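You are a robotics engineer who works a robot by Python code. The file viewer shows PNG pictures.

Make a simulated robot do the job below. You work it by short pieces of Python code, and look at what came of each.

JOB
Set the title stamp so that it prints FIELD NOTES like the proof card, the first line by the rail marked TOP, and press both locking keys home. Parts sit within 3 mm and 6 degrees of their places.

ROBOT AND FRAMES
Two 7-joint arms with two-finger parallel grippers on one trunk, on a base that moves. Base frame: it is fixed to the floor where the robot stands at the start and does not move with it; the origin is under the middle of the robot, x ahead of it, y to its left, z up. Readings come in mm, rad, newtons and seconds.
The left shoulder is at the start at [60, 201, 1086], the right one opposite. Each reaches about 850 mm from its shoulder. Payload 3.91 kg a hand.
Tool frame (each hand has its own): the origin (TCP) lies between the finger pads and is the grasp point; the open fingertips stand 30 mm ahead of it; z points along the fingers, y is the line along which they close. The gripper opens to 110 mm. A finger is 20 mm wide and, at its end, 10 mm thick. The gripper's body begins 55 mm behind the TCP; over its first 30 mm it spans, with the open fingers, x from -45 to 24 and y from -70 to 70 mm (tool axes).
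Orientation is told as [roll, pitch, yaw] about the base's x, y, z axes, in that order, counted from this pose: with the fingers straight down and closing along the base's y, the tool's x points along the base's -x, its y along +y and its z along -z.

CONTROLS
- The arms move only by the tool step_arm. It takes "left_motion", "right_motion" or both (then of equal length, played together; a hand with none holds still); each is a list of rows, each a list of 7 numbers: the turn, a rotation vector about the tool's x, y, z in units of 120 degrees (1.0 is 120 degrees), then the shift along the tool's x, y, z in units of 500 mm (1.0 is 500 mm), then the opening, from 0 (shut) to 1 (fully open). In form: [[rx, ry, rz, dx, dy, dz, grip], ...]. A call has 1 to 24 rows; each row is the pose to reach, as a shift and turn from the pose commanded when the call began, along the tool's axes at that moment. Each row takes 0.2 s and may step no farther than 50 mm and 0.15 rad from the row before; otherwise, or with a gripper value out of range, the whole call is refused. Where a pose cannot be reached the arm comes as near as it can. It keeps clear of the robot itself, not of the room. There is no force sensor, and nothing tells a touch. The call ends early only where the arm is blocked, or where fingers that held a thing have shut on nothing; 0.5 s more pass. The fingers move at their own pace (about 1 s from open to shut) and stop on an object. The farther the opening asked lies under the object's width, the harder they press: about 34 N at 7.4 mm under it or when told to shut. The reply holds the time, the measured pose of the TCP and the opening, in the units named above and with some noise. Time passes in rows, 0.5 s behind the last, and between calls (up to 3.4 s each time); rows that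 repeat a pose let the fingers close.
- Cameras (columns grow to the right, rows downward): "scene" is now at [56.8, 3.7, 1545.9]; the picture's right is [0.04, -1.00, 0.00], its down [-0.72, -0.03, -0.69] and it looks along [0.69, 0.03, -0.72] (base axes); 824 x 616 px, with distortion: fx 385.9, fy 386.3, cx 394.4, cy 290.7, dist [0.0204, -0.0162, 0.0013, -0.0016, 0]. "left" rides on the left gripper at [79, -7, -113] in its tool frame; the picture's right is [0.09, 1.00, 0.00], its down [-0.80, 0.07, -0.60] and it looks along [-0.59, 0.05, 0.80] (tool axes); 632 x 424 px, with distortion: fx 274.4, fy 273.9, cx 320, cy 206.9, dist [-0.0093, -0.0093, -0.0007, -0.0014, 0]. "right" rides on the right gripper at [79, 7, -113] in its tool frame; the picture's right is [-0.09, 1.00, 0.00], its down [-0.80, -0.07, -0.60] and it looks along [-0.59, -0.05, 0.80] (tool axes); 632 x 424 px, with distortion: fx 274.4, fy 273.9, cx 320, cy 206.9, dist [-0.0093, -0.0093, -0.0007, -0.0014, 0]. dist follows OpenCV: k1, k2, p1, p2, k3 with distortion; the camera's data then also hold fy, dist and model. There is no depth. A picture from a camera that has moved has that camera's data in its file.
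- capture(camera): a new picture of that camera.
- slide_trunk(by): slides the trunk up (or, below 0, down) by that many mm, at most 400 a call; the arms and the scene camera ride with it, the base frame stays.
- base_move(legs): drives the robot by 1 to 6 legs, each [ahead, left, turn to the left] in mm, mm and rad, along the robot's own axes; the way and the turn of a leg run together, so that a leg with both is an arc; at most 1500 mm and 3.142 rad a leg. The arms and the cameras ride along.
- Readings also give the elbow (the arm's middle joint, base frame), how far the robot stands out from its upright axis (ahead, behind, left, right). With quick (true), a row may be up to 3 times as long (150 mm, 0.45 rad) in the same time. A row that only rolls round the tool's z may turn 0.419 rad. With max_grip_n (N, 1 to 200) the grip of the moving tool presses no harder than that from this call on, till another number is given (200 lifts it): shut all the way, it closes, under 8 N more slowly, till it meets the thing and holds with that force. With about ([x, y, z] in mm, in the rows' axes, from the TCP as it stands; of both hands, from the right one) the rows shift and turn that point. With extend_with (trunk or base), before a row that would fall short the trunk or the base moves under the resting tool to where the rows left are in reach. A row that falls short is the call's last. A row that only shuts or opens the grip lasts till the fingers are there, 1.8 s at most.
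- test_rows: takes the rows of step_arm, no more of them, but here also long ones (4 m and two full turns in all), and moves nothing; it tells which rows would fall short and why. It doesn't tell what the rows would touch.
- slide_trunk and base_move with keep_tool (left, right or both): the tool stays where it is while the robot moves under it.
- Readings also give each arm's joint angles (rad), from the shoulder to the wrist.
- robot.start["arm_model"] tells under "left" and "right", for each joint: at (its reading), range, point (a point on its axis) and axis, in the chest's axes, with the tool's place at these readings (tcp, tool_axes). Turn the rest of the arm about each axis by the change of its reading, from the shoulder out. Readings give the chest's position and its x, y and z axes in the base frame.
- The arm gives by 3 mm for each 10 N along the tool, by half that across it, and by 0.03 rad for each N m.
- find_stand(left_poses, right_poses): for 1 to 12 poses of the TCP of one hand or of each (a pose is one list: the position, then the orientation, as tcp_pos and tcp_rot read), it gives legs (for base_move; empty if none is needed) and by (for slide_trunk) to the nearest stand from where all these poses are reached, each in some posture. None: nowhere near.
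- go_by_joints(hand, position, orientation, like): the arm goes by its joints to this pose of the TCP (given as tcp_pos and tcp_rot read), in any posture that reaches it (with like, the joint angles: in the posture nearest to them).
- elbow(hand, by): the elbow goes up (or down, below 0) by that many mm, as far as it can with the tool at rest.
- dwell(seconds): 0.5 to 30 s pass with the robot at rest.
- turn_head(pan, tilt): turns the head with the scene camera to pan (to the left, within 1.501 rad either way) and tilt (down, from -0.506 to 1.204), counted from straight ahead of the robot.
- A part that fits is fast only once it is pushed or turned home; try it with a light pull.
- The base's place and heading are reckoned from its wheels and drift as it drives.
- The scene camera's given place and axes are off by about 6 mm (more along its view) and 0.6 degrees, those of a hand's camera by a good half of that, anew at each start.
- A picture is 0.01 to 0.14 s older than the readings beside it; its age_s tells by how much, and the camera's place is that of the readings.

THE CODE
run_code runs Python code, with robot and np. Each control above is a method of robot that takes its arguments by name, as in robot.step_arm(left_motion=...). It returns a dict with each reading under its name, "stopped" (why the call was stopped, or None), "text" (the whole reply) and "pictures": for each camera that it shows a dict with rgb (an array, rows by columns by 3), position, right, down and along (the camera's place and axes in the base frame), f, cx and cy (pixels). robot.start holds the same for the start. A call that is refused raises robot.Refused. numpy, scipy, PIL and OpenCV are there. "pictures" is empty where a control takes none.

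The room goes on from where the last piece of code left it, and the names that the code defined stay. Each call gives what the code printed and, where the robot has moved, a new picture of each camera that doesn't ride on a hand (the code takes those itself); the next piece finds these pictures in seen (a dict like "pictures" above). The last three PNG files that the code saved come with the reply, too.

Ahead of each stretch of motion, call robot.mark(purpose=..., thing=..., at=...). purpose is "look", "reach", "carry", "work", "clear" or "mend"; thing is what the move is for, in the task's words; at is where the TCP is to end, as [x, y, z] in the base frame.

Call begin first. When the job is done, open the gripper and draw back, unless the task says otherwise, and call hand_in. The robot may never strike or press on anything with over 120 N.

Request:
begin()

```text
The code runs in /workdir/runs/start0.
clock: 0.0
left_tcp_pos: [450.2, 225.0, 1102.9]
left_tcp_rot: [0.0, 0.002, 0.0]
left_opening: 110.1
left_joint angles: [-0.159, 0.295, -0.028, 1.621, -0.353, 1.29, 0.243]
left_elbow: [156.7, 296.7, 1397.9]
right_tcp_pos: [414.1, -165.5, 1123.7]
right_tcp_rot: [-0.002, 0.002, 0.001]
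right_opening: 109.9
right_joint angles: [-0.204, 0.239, 0.141, 1.702, -0.374, 1.34, 0.454]
right_elbow: [137.6, -297.2, 1398.6]
trunk travel left (down, up): [-530.0, 60.0]
robot x, y, heading: [3.4, 1.3, -0.005]
stands out: [495.0, 287.0, 365.0, 370.0]
chest position: [1.4, 0.1, 1086.9]
chest axes: [[1.0, 0.0, -0.0016], [0.0, 1.0, -0.0001], [0.0016, 0.0001, 1.0]]
head pan, tilt: [0.042, 0.806]
at 0 s; pictures: scene
```

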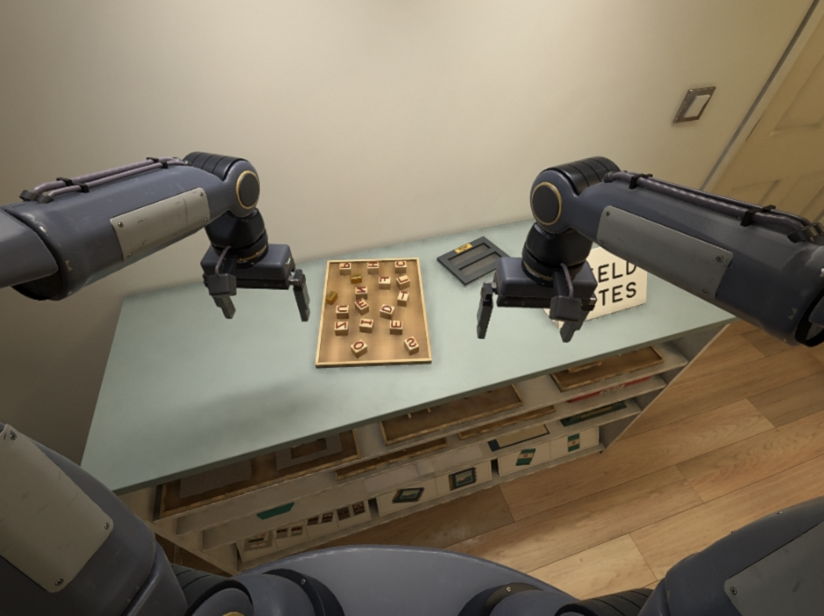

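```python
from PIL import Image
import cv2, os
print(robot.start.keys())
def cap(c):
    r=robot.capture(camera=c); return r['pictures'][c]
def save(p,name,box=None,s=1):
    im=Image.fromarray(p['rgb'] if isinstance(p,dict) else p)
    if box: im=im.crop(box)
    if s!=1: im=im.resize((int(im.width*s),int(im.height*s)),Image.LANCZOS)
    im.save(name)
S0=cap('scene');L0=cap('left');R0=cap('right')
print({k:v for k,v in S0.items() if k!='rgb'})
print({k:v for k,v in R0.items() if k!='rgb'})
save(S0,'s.png',(290,210,680,400),4);save(L0,'l.png',None,2);save(R0,'r.png',None,2)
print(robot.start['text'])
print(robot.start['arm_model'])
```

```text
dict_keys(['stopped', 'text', 'clock', 'left_tcp_pos', 'left_tcp_rot', 'left_opening', 'left_joint angles', 'left_elbow', 'right_tcp_pos', 'right_tcp_rot', 'right_opening', 'right_joint angles', 'right_elbow', 'trunk travel left (down, up)', 'robot x, y, heading', 'stands out', 'chest position', 'chest axes', 'head pan, tilt', 'pictures', 'arm_model'])
{'position': array([  56.8,    3.7, 1545.9]), 'right': array([ 0.0425, -0.9991,  0.    ]), 'down': array([-0.7218, -0.0307, -0.6914]), 'along': array([ 0.6908,  0.0294, -0.7225]), 'f': 385.9, 'cx': 394.4, 'cy': 290.7, 'fy': 386.3, 'dist': array([ 0.0204, -0.0162,  0.0013, -0.0016,  0.    ]), 'model': 'radial', 'age_s': 0.039}
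{'position': array([ 336. , -157.6, 1236.5]), 'right': array([8.830e-02, 9.961e-01, 5.000e-04]), 'down': array([ 0.8013, -0.0714,  0.5941]), 'along': array([ 0.5917, -0.0521, -0.8044]), 'f': 274.4, 'cx': 320.0, 'cy': 206.9, 'fy': 273.9, 'dist': array([-0.0093, -0.0093, -0.0007, -0.0014,  0.    ]), 'model': 'radial', 'age_s': 0.023}
clock: 0.0
left_tcp_pos: [450.2, 225.0, 1102.9]
left_tcp_rot: [0.0, 0.002, 0.0]
left_opening: 110.1
left_joint angles: [-0.159, 0.295, -0.028, 1.621, -0.353, 1.29, 0.243]
left_elbow: [156.7, 296.7, 1397.9]
right_tcp_pos: [414.1, -165.5, 1123.7]
right_tcp_rot: [-0.002, 0.002, 0.001]
right_opening: 109.9
right_joint angles: [-0.204, 0.239, 0.141, 1.702, -0.374, 1.34, 0.454]
right_elbow: [137.6, -297.2, 1398.6]
trunk travel left (down, up): [-530.0, 60.0]
robot x, y, heading: [3.4, 1.3, -0.005]
stands out: [495.0, 287.0, 365.0, 370.0]
chest position: [1.4, 0.1, 1086.9]
chest axes: [[1.0, 0.0, -0.0016], [0.0, 1.0, -0.0001], [0.0016, 0.0001, 1.0]]
head pan, tilt: [0.042, 0.806]
{'left': {'at': [-0.1597, 0.29426, -0.02705, 1.62211, -0.35325, 1.2905, 0.24312], 'range': [[-2.25147, 2.25147], [-1.46608, 2.05949], [-2.56563, 2.56563], [0.03491, 2.6529], [-2.86234, 2.86234], [-2.00713, 2.00713], [-3.00197, 3.00197]], 'point': [[58.5, 146.1, -150.9], [58.2, 201.3, 0.3], [87.1, 230.2, 93.1], [154.5, 297.6, 309.7], [247.7, 274.4, 282.3], [445.7, 225.3, 224.1], [445.9, 225.3, 154.1]], 'axis': [[-0.0015, 0.3428, 0.9394], [0.1595, 0.9275, -0.3382], [-0.2849, -0.2848, -0.9153], [0.1339, 0.9337, -0.3321], [-0.9333, 0.2315, 0.2745], [0.2409, 0.9706, 0.0006], [-0.0023, 0.0, 1.0]], 'slides': [False, False, False, False, False, False, False], 'tcp': [446.2, 225.3, 19.1], 'tool_axes': [[-1.0, 0.0001, -0.0023], [0.0001, 1.0, 0.0], [0.0023, 0.0, -1.0]]}, 'right': {'at':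 [-0.20333, 0.23963, 0.14085, 1.70257, -0.37263, 1.33989, 0.45413], 'range': [[-2.25147, 2.25147], [-1.46608, 2.05949], [-2.56563, 2.56563], [0.03491, 2.6529], [-2.86234, 2.86234], [-2.00713, 2.00713], [-3.00197, 3.00197]], 'point': [[58.5, -146.3, -150.9], [58.2, -201.5, 0.3], [81.7, -230.7, 94.5], [136.3, -298.9, 314.4], [223.7, -256.3, 291.8], [409.5, -165.8, 243.7], [409.7, -165.8, 173.7]], 'axis': [[0.0015, 0.343, -0.9394], [-0.2025, 0.92, 0.3356], [0.231, -0.2882, 0.9293], [-0.3341, 0.8736, 0.3539], [0.8756, 0.4267, -0.2267], [-0.4382, 0.8989, -0.0008], [0.0023, 0.0003, -1.0]], 'slides': [False, False, False, False, False, False, False], 'tcp': [410.0, -165.7, 38.7], 'tool_axes': [[-1.0, 0.0005, -0.0023], [0.0005, 1.0, 0.0003], [0.0023, 0.0003, -1.0]]}}
at 0 s; pictures: s.png, l.png, r.png
```

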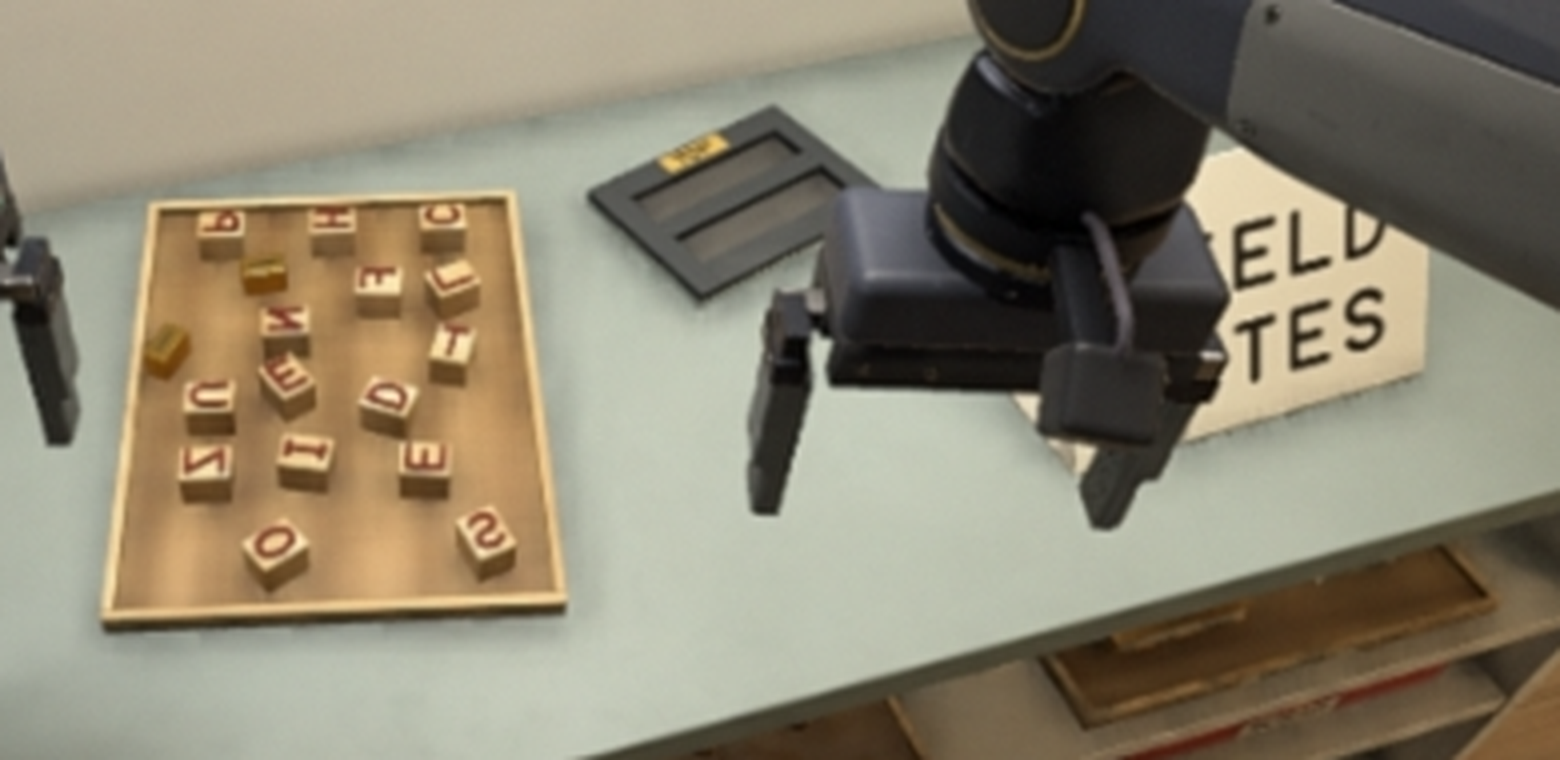

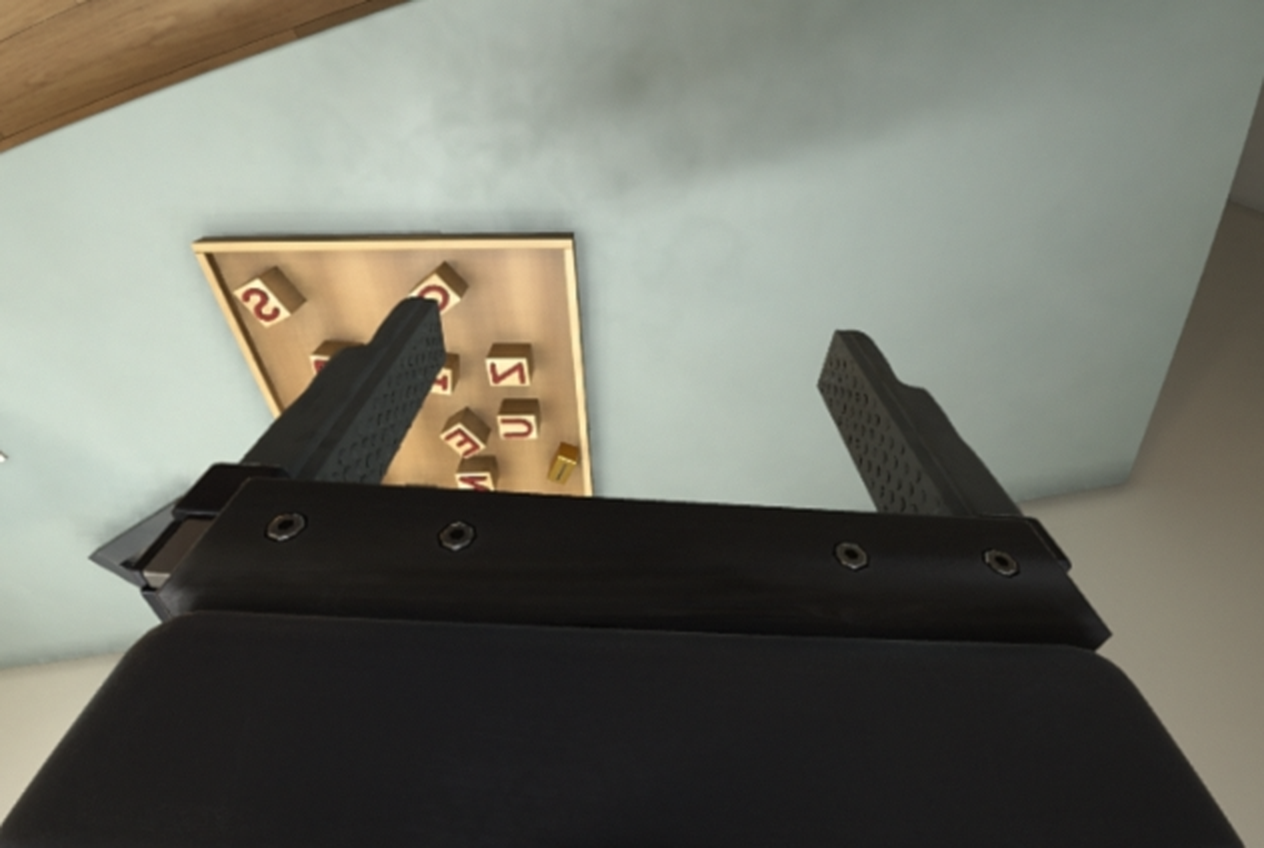

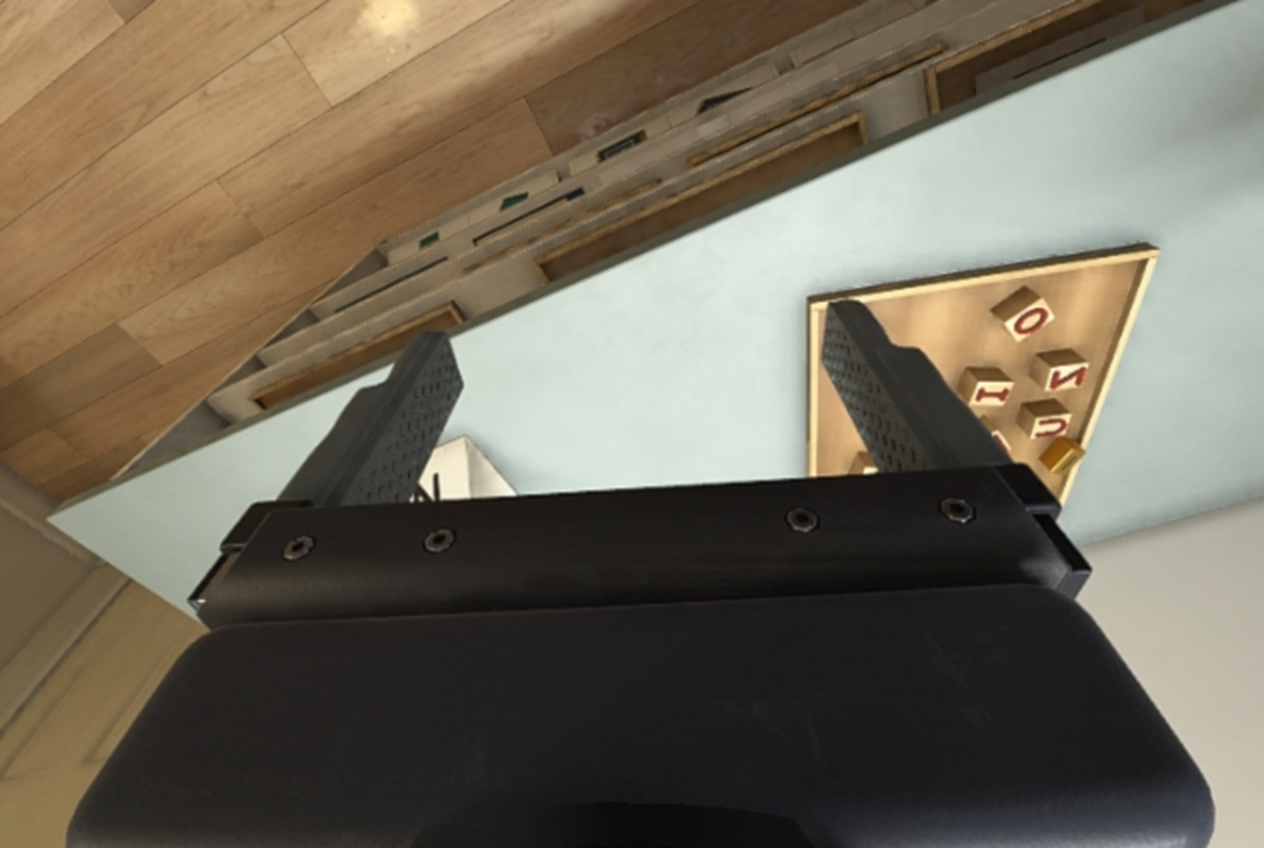

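```python
from scipy.spatial.transform import Rotation as Rot
from scipy.optimize import least_squares
np.set_printoptions(precision=2,suppress=True,linewidth=150)
def KD(p): return np.array([[p['f'],0,p['cx']],[0,p['fy'],p['cy']],[0,0,1.]]),np.array(p['dist'],float)
def CR(p):
    M=np.array([p['right'],p['down'],p['along']],float).T
    u,s,vt=np.linalg.svd(M); return u@vt
def ray(p,uv):
    K,D=KD(p); n=cv2.undistortPoints(np.array(uv,float).reshape(-1,1,2),K,D).reshape(-1,2)
    d=np.c_[n,np.ones(len(n))]@CR(p).T
    return d/np.linalg.norm(d,axis=1)[:,None]
def onz(p,uv,z):
    d=ray(p,uv); o=np.array(p['position'],float)
    return np.squeeze(o+d*((z-o[2])/d[:,2])[:,None])
def proj(p,P):
    K,D=KD(p); Q=(np.array(P,float).reshape(-1,3)-p['position'])@CR(p)
    x=Q[:,0]/Q[:,2];y=Q[:,1]/Q[:,2];r2=x*x+y*y
    k=1+D[0]*r2+D[1]*r2*r2
    xd=x*k+2*D[2]*x*y+D[3]*(r2+2*x*x); yd=y*k+D[2]*(r2+2*y*y)+2*D[3]*x*y
    return np.c_[xd*K[0,0]+K[0,2],yd*K[1,1]+K[1,2]]
def tri(obs):
    A=np.zeros((3,3));b=np.zeros(3)
    for p,uv in obs:
        d=ray(p,uv)[0];M=np.eye(3)-np.outer(d,d);A+=M;b+=M@p['position']
    P=np.linalg.solve(A,b)
    return P,[np.round(proj(p,P)[0]-uv,1) for p,uv in obs]
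def ortho(p,z,x0,x1,y0,y1,s=3):
    xs=np.arange(x1,x0,-1/s);ys=np.arange(y1,y0,-1/s)
    X,Y=np.meshgrid(xs,ys,indexing='ij')
    uv=proj(p,np.c_[X.ravel(),Y.ravel(),np.full(X.size,z)]).reshape(X.shape+(2,)).astype(np.float32)
    return cv2.remap(p['rgb'],uv[...,0],uv[...,1],cv2.INTER_CUBIC)
def capn(c,n=8):
    ps=[cap(c) for i in range(n)]
    p=dict(ps[0]); p['rgb']=np.clip(np.mean([q['rgb'] for q in ps],0)+.5,0,255).astype(np.uint8)
    for k in ['position','right','down','along']: p[k]=np.mean([q[k] for q in ps],0)
    return p
sc=lambda u,v:(290+(u+.5)/4-.5,210+(v+.5)/4-.5)
h=lambda u,v:((u+.5)/2-.5,(v+.5)/2-.5)
print(tri([(S0,sc(103,620)),(L0,h(574,238)),(R0,h(1159,249))]))
print(tri([(S0,sc(566,603)),(L0,h(193,244)),(R0,h(808,302))]))
print('Z',tri([(S0,sc(206,461)),(L0,h(509,372)),(R0,h(1066,377))]))
print('U',tri([(S0,sc(209,395)),(L0,h(517,426)),(R0,h(1050,426))]))
print('O',tri([(S0,sc(275,542)),(R0,h(1031,321))]))
print('S',tri([(S0,sc(486,531)),(L0,h(261,303))]))
S0=capn('scene',12)
save(S0,'s.png',(305,245,445,375),9)
save(S0,'s2.png',(425,225,525,295),12)
```

```text
(array([492.99, 187.39, 867.82]), [array([-1.2, -1.8]), array([-0.9,  0.1]), array([-1.4, -2.6])])
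(array([513.83, -53.06, 869.58]), [array([-0.1, -2.5]), array([ 0.7, -2.4]), array([-0.8, -1.3])])
Z (array([585.17, 145.1 , 885.23]), [array([-1. , -1.7]), array([-0.8, -0.9]), array([-1.2, -1.5])])
U (array([632.2 , 149.17, 886.27]), [array([-0.6, -1.7]), array([-0.5, -1. ]), array([-0.8, -1.4])])
O (array([530.25,  99.4 , 889.19]), [array([-0.3, -1.8]), array([-0.7, -2.6])])
S (array([544.8 , -11.69, 883.98]), [array([ 0.4, -1.4]), array([ 0.7, -2.3])])
at 0 s; pictures: s.png, s2.png
```

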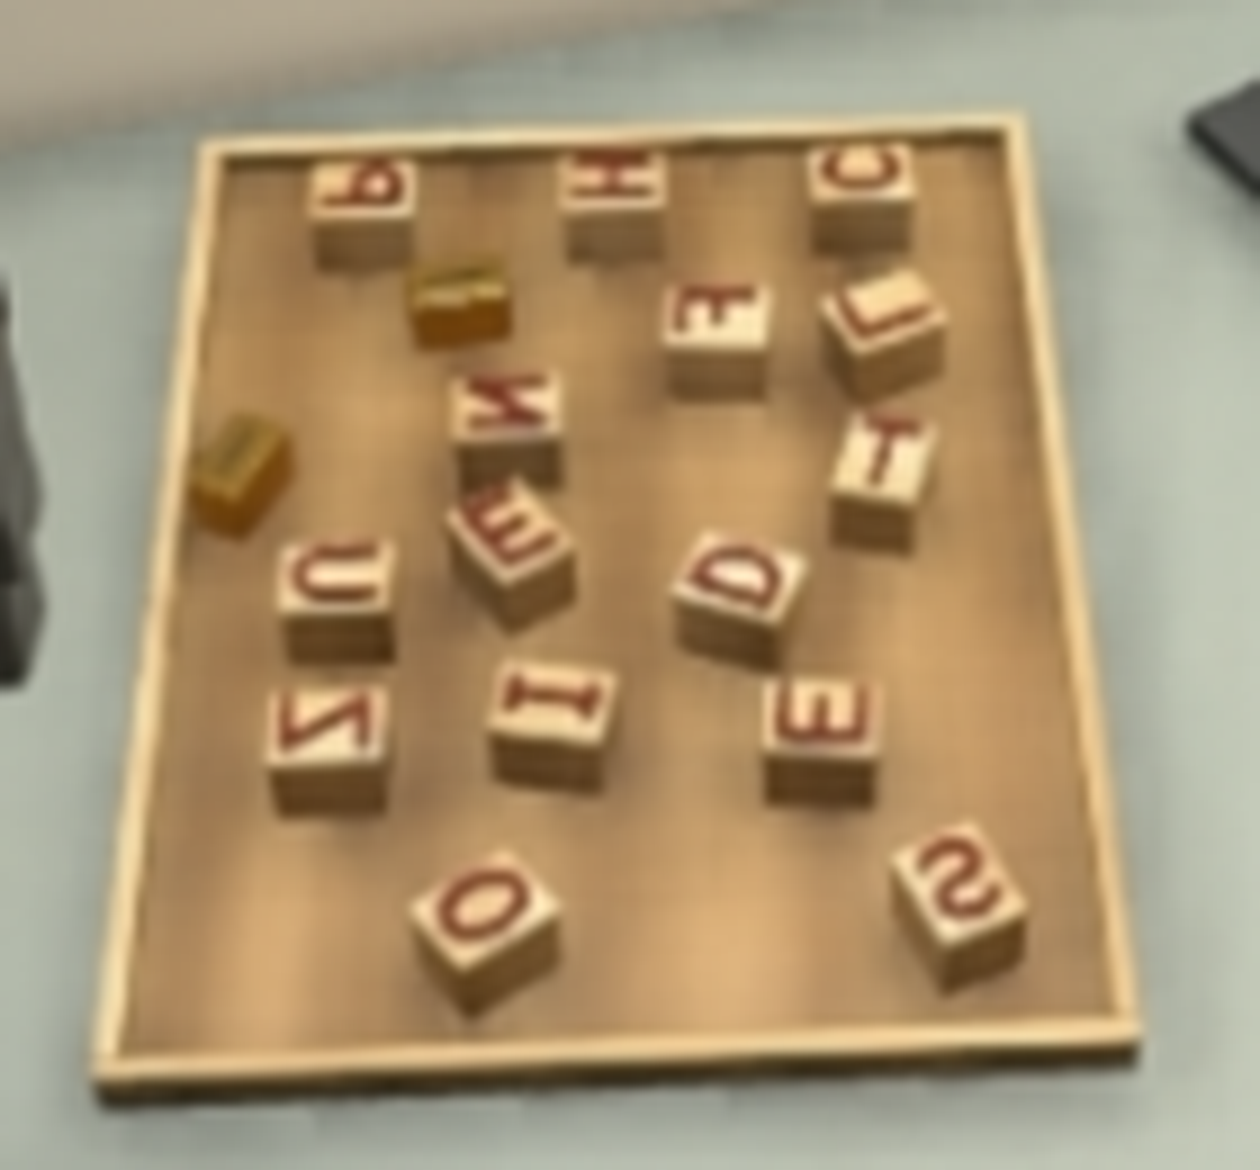

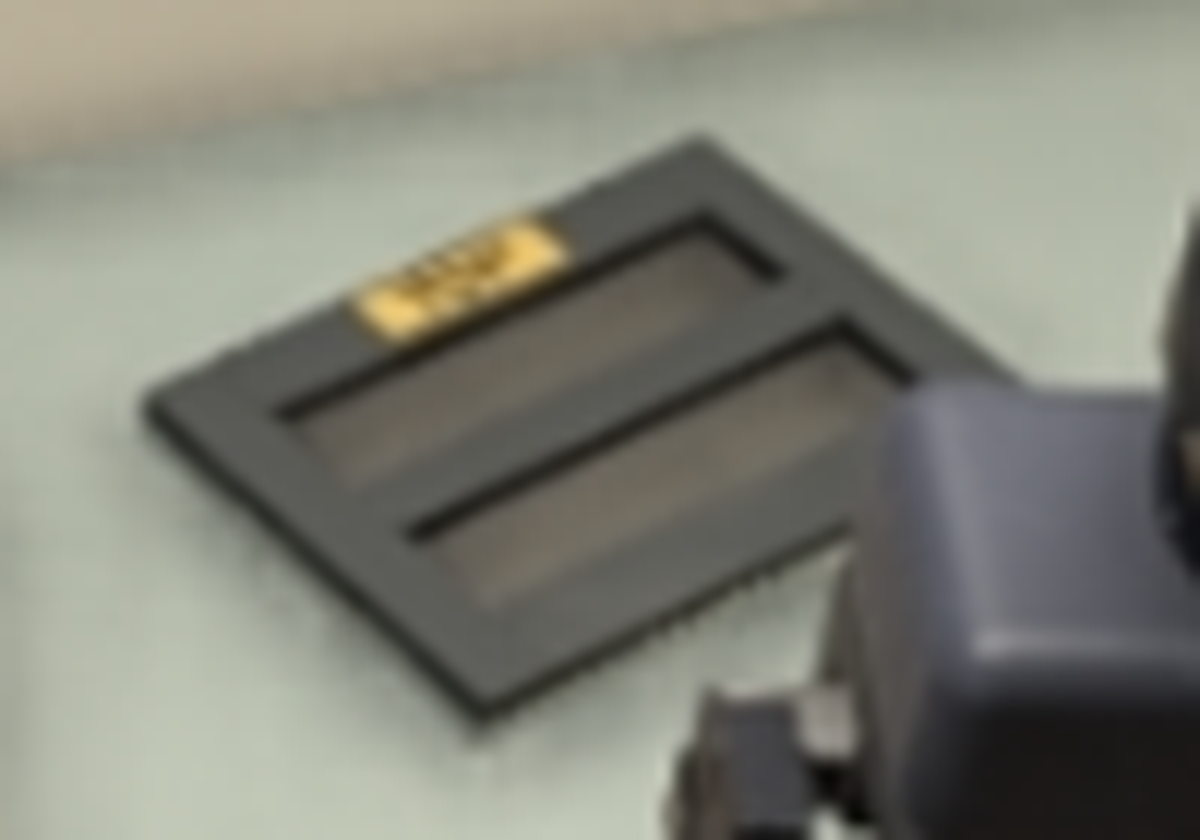

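```python
def grid(im,x0,x1,y0,y1,s,step=50):
    im=im.copy()
    for x in np.arange(np.ceil(x0/step)*step,x1,step):
        r=int((x1-x)*s); cv2.line(im,(0,r),(14,r),(255,0,0),1); cv2.putText(im,'%d'%x,(16,r+4),0,.45,(255,0,0),1)
        for y in np.arange(np.ceil(y0/step)*step,y1,step):
            cv2.drawMarker(im,(int((y1-y)*s),r),(0,0,255),cv2.MARKER_CROSS,7,1)
    for y in np.arange(np.ceil(y0/step)*step,y1,step):
        c=int((y1-y)*s); cv2.line(im,(c,0),(c,14),(255,0,0),1); cv2.putText(im,'%d'%y,(c-12,28),0,.45,(255,0,0),1)
    return im
def og(p,z,x0,x1,y0,y1,s,name,step=50):
    save(grid(ortho(p,z,x0,x1,y0,y1,s),x0,x1,y0,y1,s,step),name)
og(S0,885,470,920,-320,220,2.6,'o.png')
og(S0,860,200,1100,-800,700,1,'o2.png',100)
```

```text
at 0 s; pictures: o.png, o2.png
```

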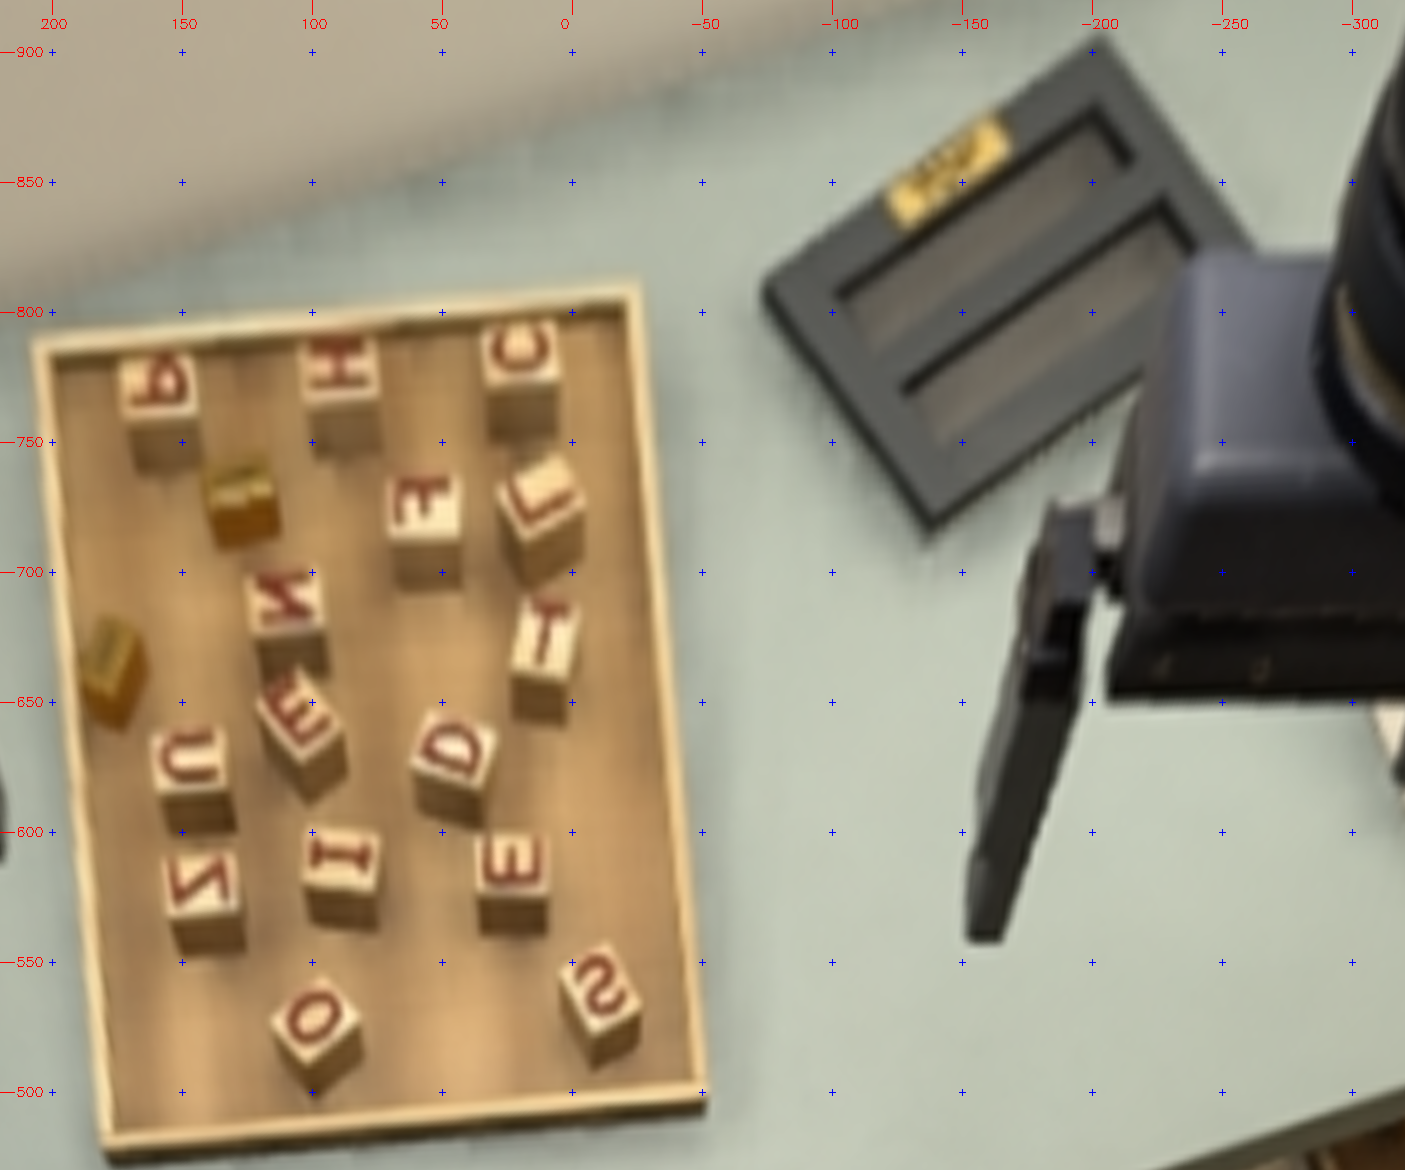

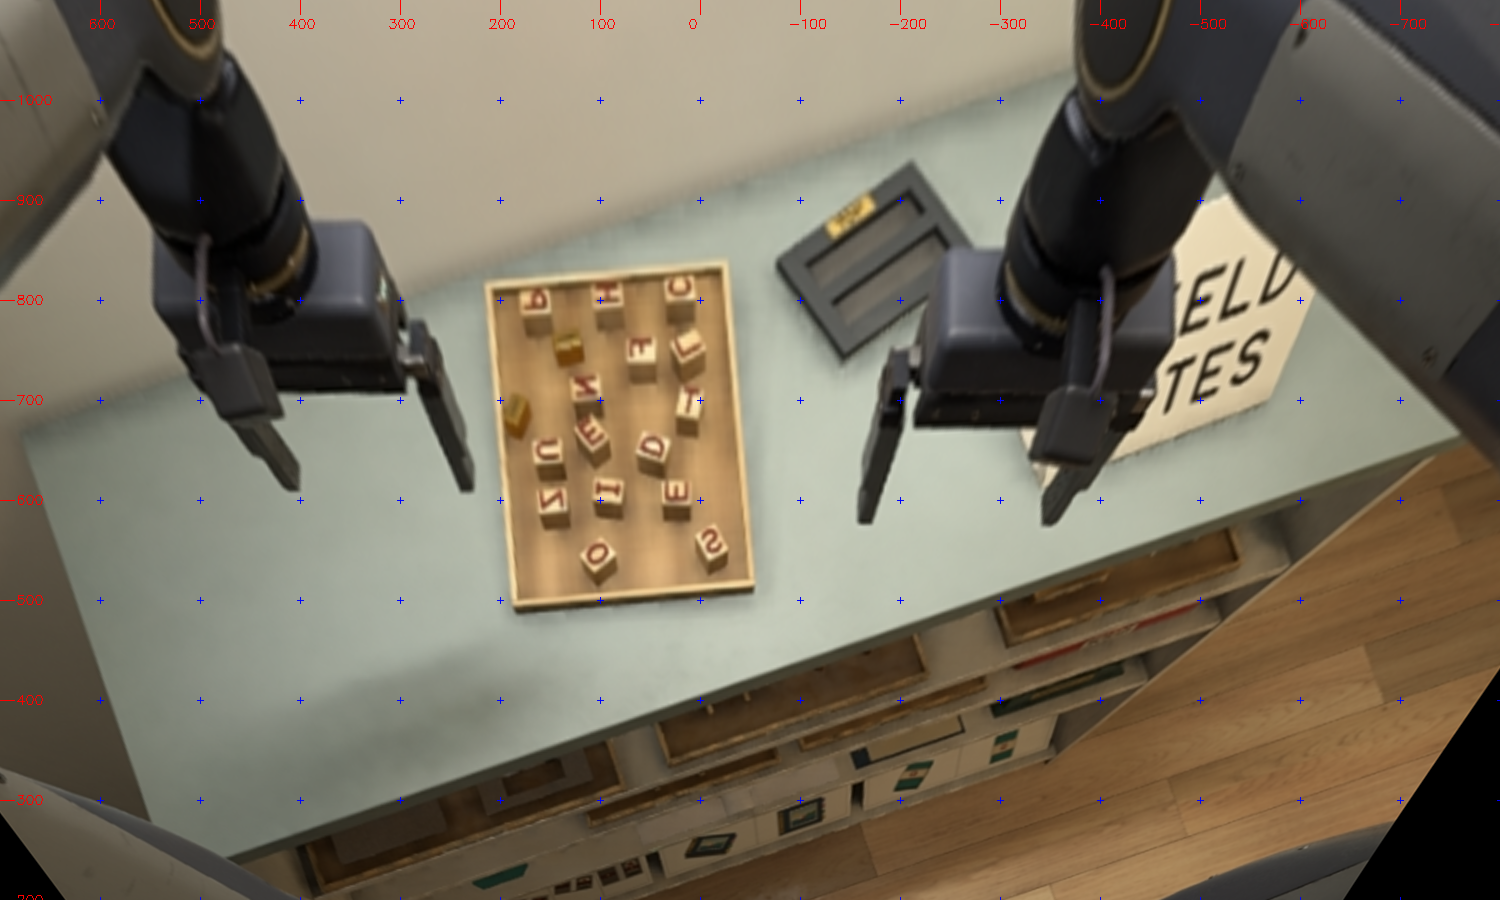

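```python
d=np.radians
poses=[[872,-200,905,0,0,d(-54)],[800,-110,905,0,0,d(-54)],[835,-225,905,0,0,d(-54)],[872,-200,960,0,0,d(-54)],[725,58,905,0,0,0],[730,128,905,0,0,0],[668,177,905,0,0,d(70)],[530,99,905,0,0,d(40)],[545,-11,905,0,0,d(-60)]]
for kw in ['right_poses','left_poses']:
    r=robot.find_stand(**{kw:poses}); print(kw,r['text'])
og(S0,0,100,1100,-1000,700,0.8,'o2.png',100)
og(R0,0,100,1100,-1000,700,0.8,'o3.png',100)
print(tri([(S0,(745,318)),(R0,h(48,517))]))
```

```text
right_poses legs: [[150.0, -225.0, 0.0], [0.0, 0.0, 1.047]]
by: 0.0
left_poses legs: [[225.0, -375.0, 0.0], [0.0, 0.0, -0.262]]
by: 0.0
(array([ 678.89, -789.52,  856.25]), [array([-0.7, -4.6]), array([-0.7, -5.2])])
at 0 s; pictures: scene, o2.png, o3.png
```

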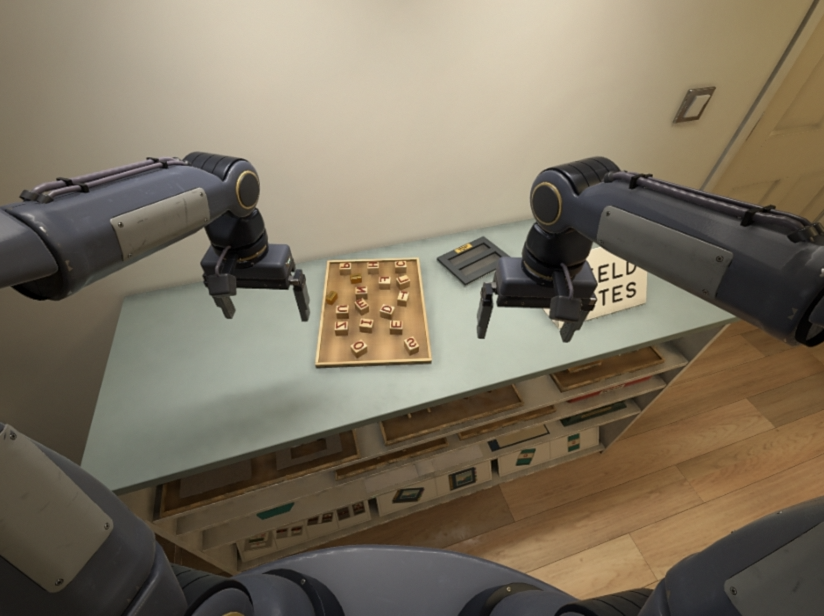

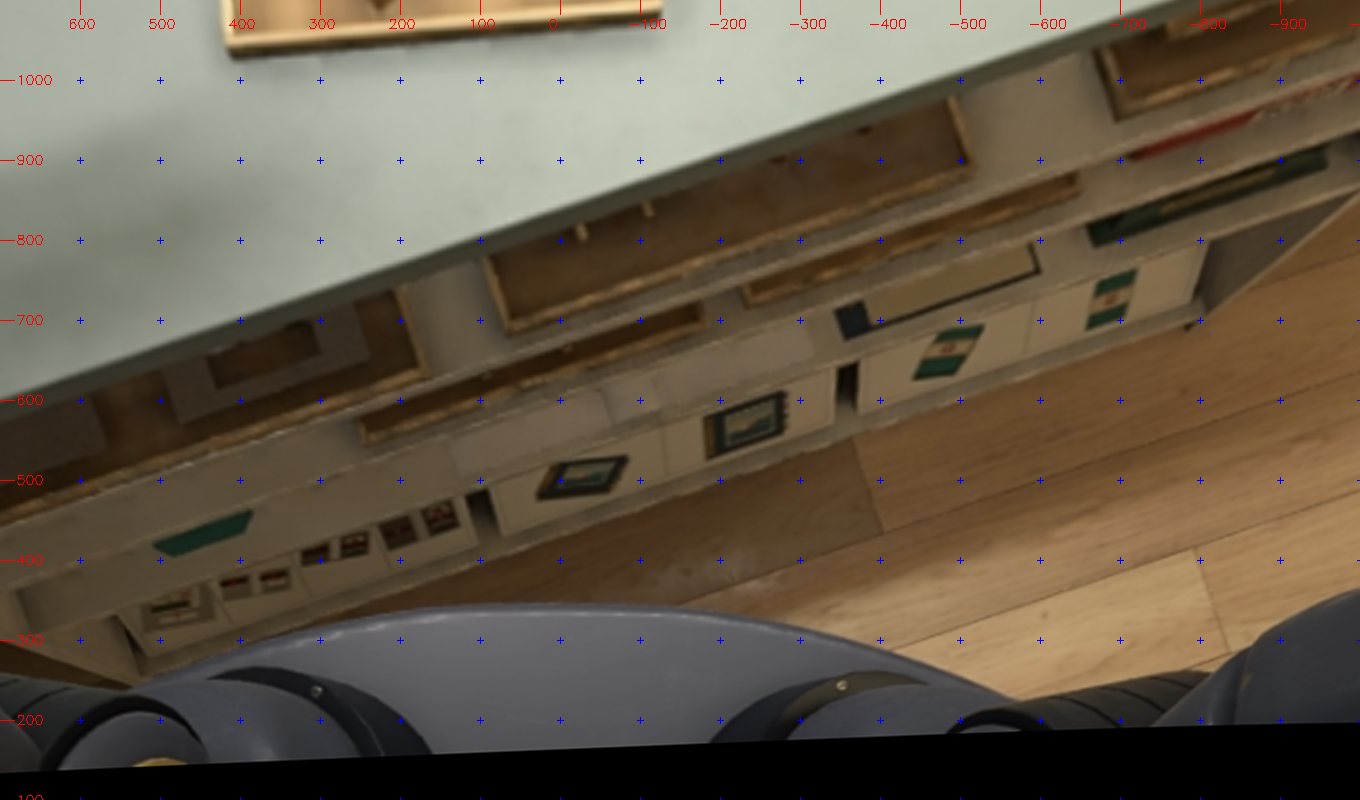

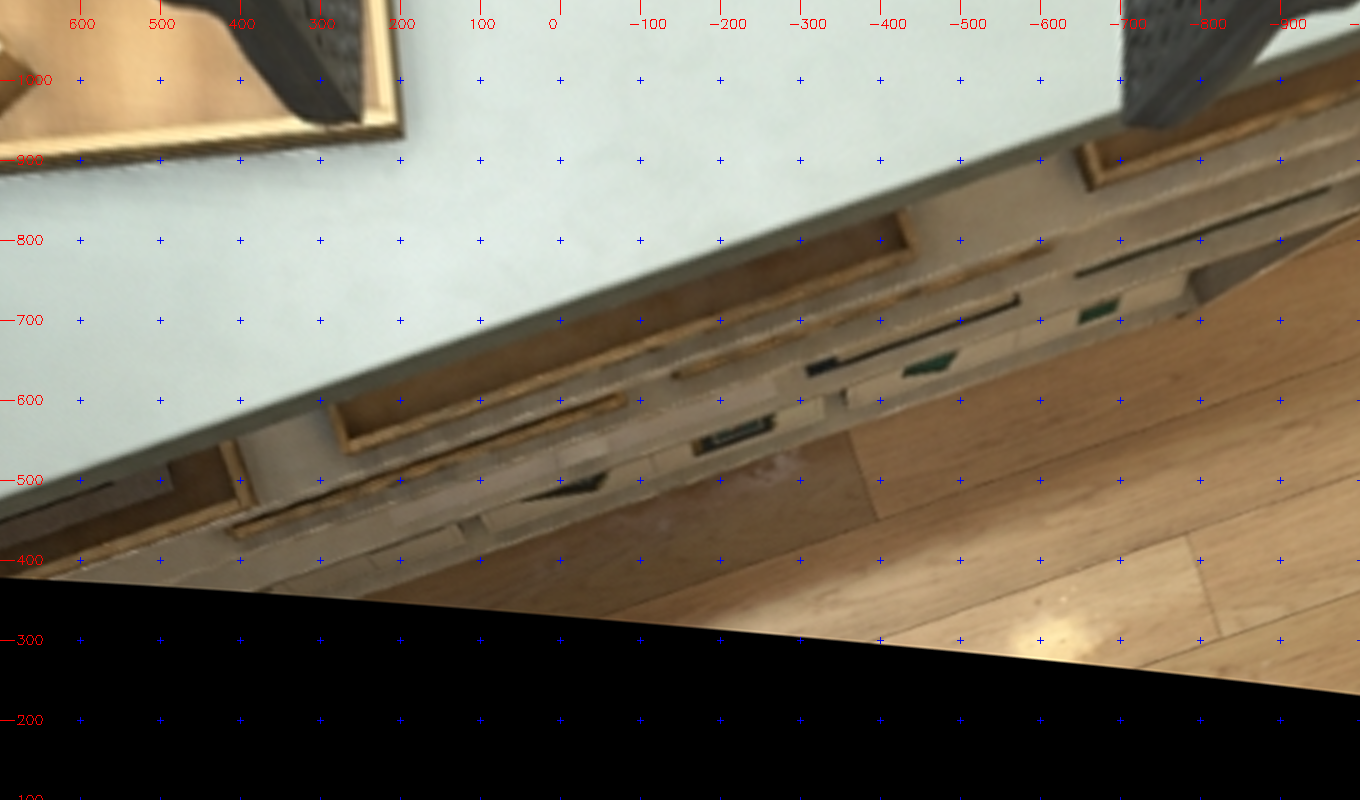

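```python
robot.mark(purpose='reach',thing='letter blocks and title stamp',at=[702,-274,1103])
r=robot.base_move(legs=[[256,-346,-0.257]]); print(r['text'])
L1=capn('left'); save(L1,'l.png',None,2)
og(L1,872,690,950,-320,-40,4,'o.png')
```

```text
clock: 3.0
left_tcp_pos: [700.7, -266.6, 1104.5]
left_tcp_rot: [0.0, 0.001, -0.255]
left_opening: 110.1
left_joint angles: [-0.159, 0.295, -0.028, 1.62, -0.353, 1.293, 0.243]
left_elbow: [436.9, -122.8, 1394.6]
right_tcp_pos: [566.3, -635.4, 1123.1]
right_tcp_rot: [-0.001, 0.001, -0.258]
right_opening: 109.9
right_joint angles: [-0.204, 0.241, 0.141, 1.702, -0.372, 1.342, 0.454]
right_elbow: [266.5, -696.1, 1398.8]
trunk travel left (down, up): [-530.0, 60.0]
robot x, y, heading: [210.4, -372.7, -0.256]
stands out: [496.0, 287.0, 364.0, 370.0]
chest position: [210.1, -372.4, 1086.3]
chest axes: [[0.9673, -0.2534, -0.0018], [0.2534, 0.9674, 0.0], [0.0017, -0.0005, 1.0]]
head pan, tilt: [0.042, 0.806]
at 3 s; pictures: scene, l.png, o.png
```

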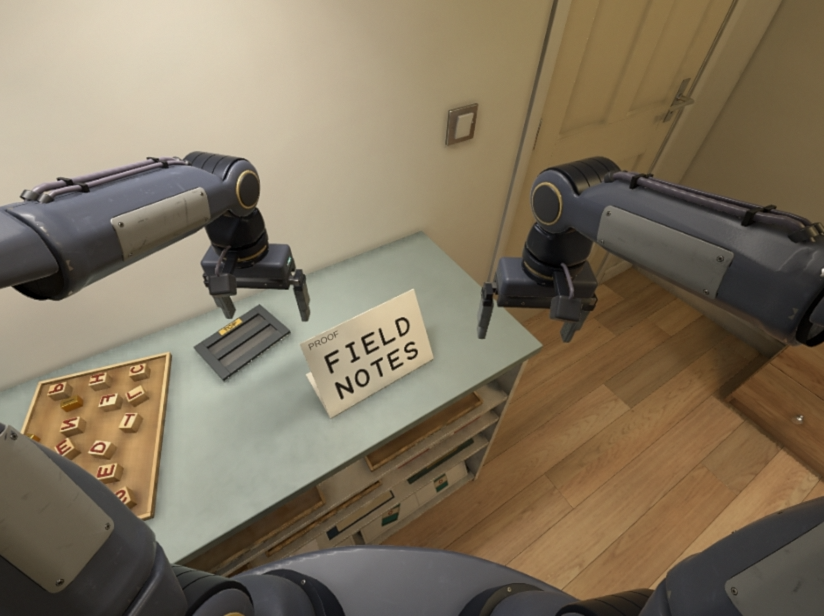

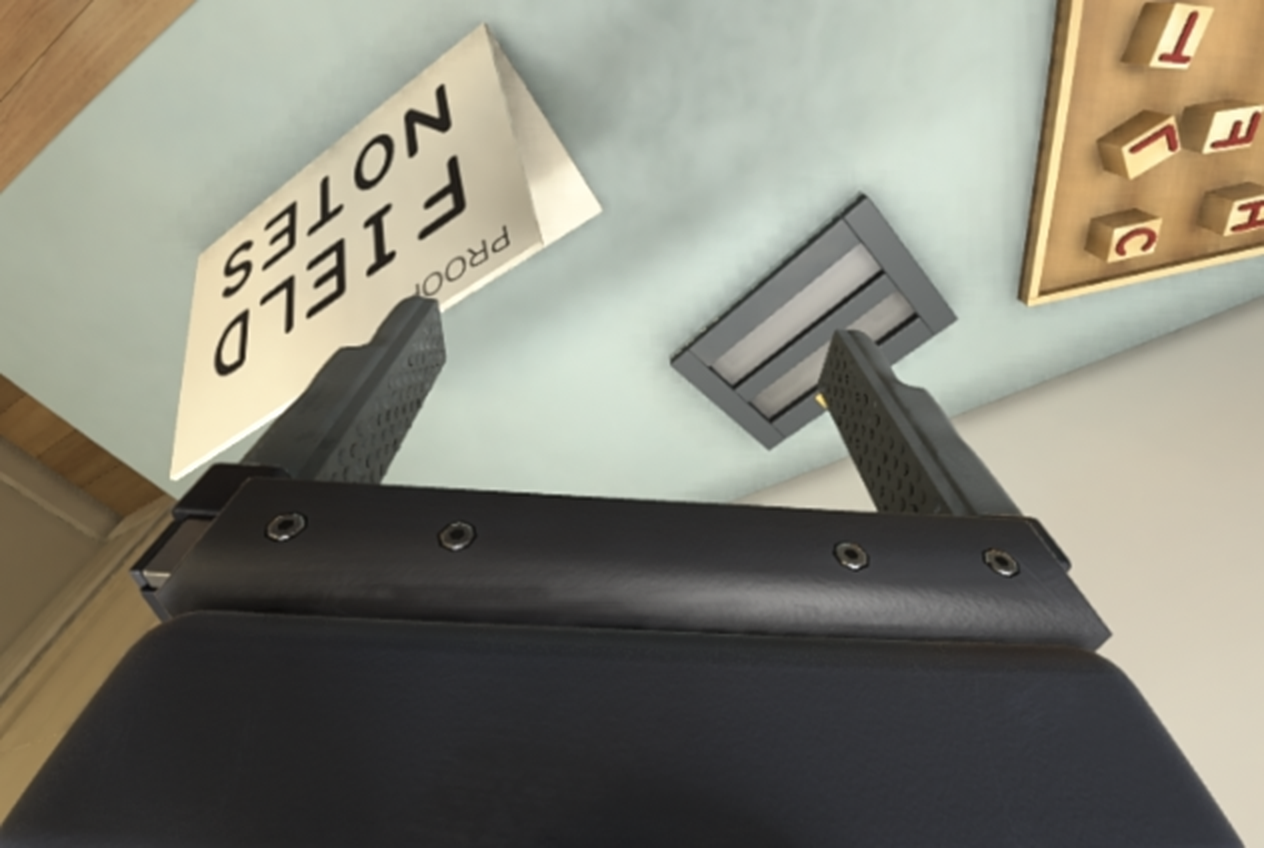

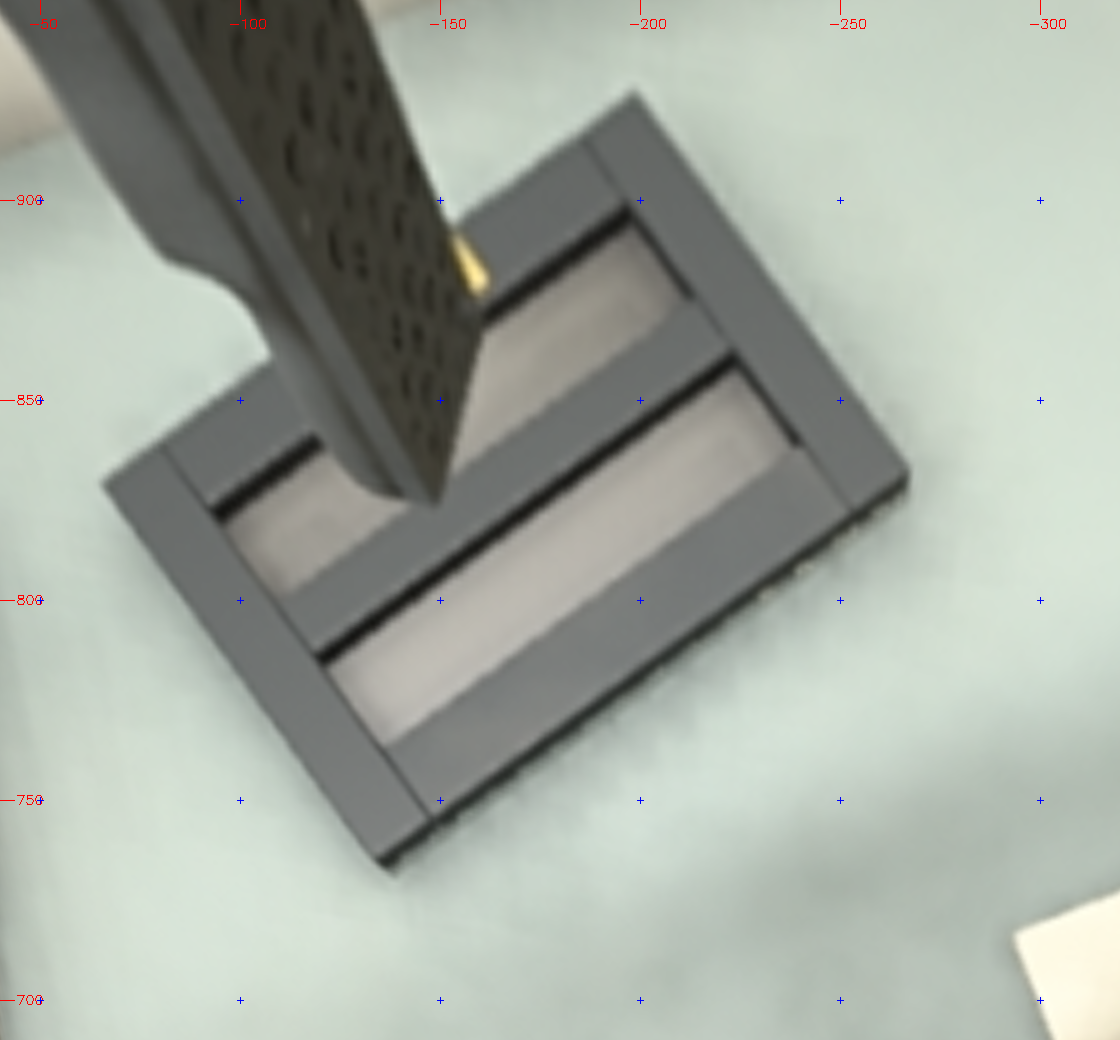

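```python
S1=capn('scene',12)
save(S1,'s.png',(185,295,305,390),11)
save(S1,'s2.png',(10,345,180,525),7)
og(S1,872,690,950,-320,-40,4,'o.png')
AM=robot.start['arm_model']['left']
def fk(q,st):
    R=np.eye(3);t=np.zeros(3);pts=[]
    for i in range(7):
        a=np.array(AM['axis'][i]);a=a/np.linalg.norm(a);p=np.array(AM['point'][i])
        pts.append(R@p+t)
        Ri=Rot.from_rotvec(a*(q[i]-AM['at'][i])).as_matrix()
        t=t+R@(p-Ri@p);R=R@Ri
    C=np.array(st['chest axes']).T;c=np.array(st['chest position'])
    return C@(R@np.array(AM['tcp'])+t)+c, C@R@np.array(AM['tool_axes']).T,[C@p+c for p in pts]
st=robot.capture(camera='left');print(st.keys()); print(st['text'])
print(fk(r['left_joint angles'],r))
```

```text
dict_keys(['stopped', 'text', 'taken', 'pictures'])
taken
(array([ 699.11, -266.88, 1104.74]), array([[-0.97,  0.25, -0.  ],
       [ 0.25,  0.97,  0.  ],
       [ 0.  ,  0.  , -1.  ]]), [array([ 303.45, -245.81,  935.29]), array([ 317.41, -192.41, 1086.5 ]), array([ 352.91, -171.84, 1179.22]), array([ 435.73, -123.87, 1395.64]), array([ 520.07, -169.75, 1368.15]), array([ 699.29, -267.04, 1309.74]), array([ 699.25, -267.  , 1239.74])])
at 3 s; pictures: s.png, s2.png, o.png
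```

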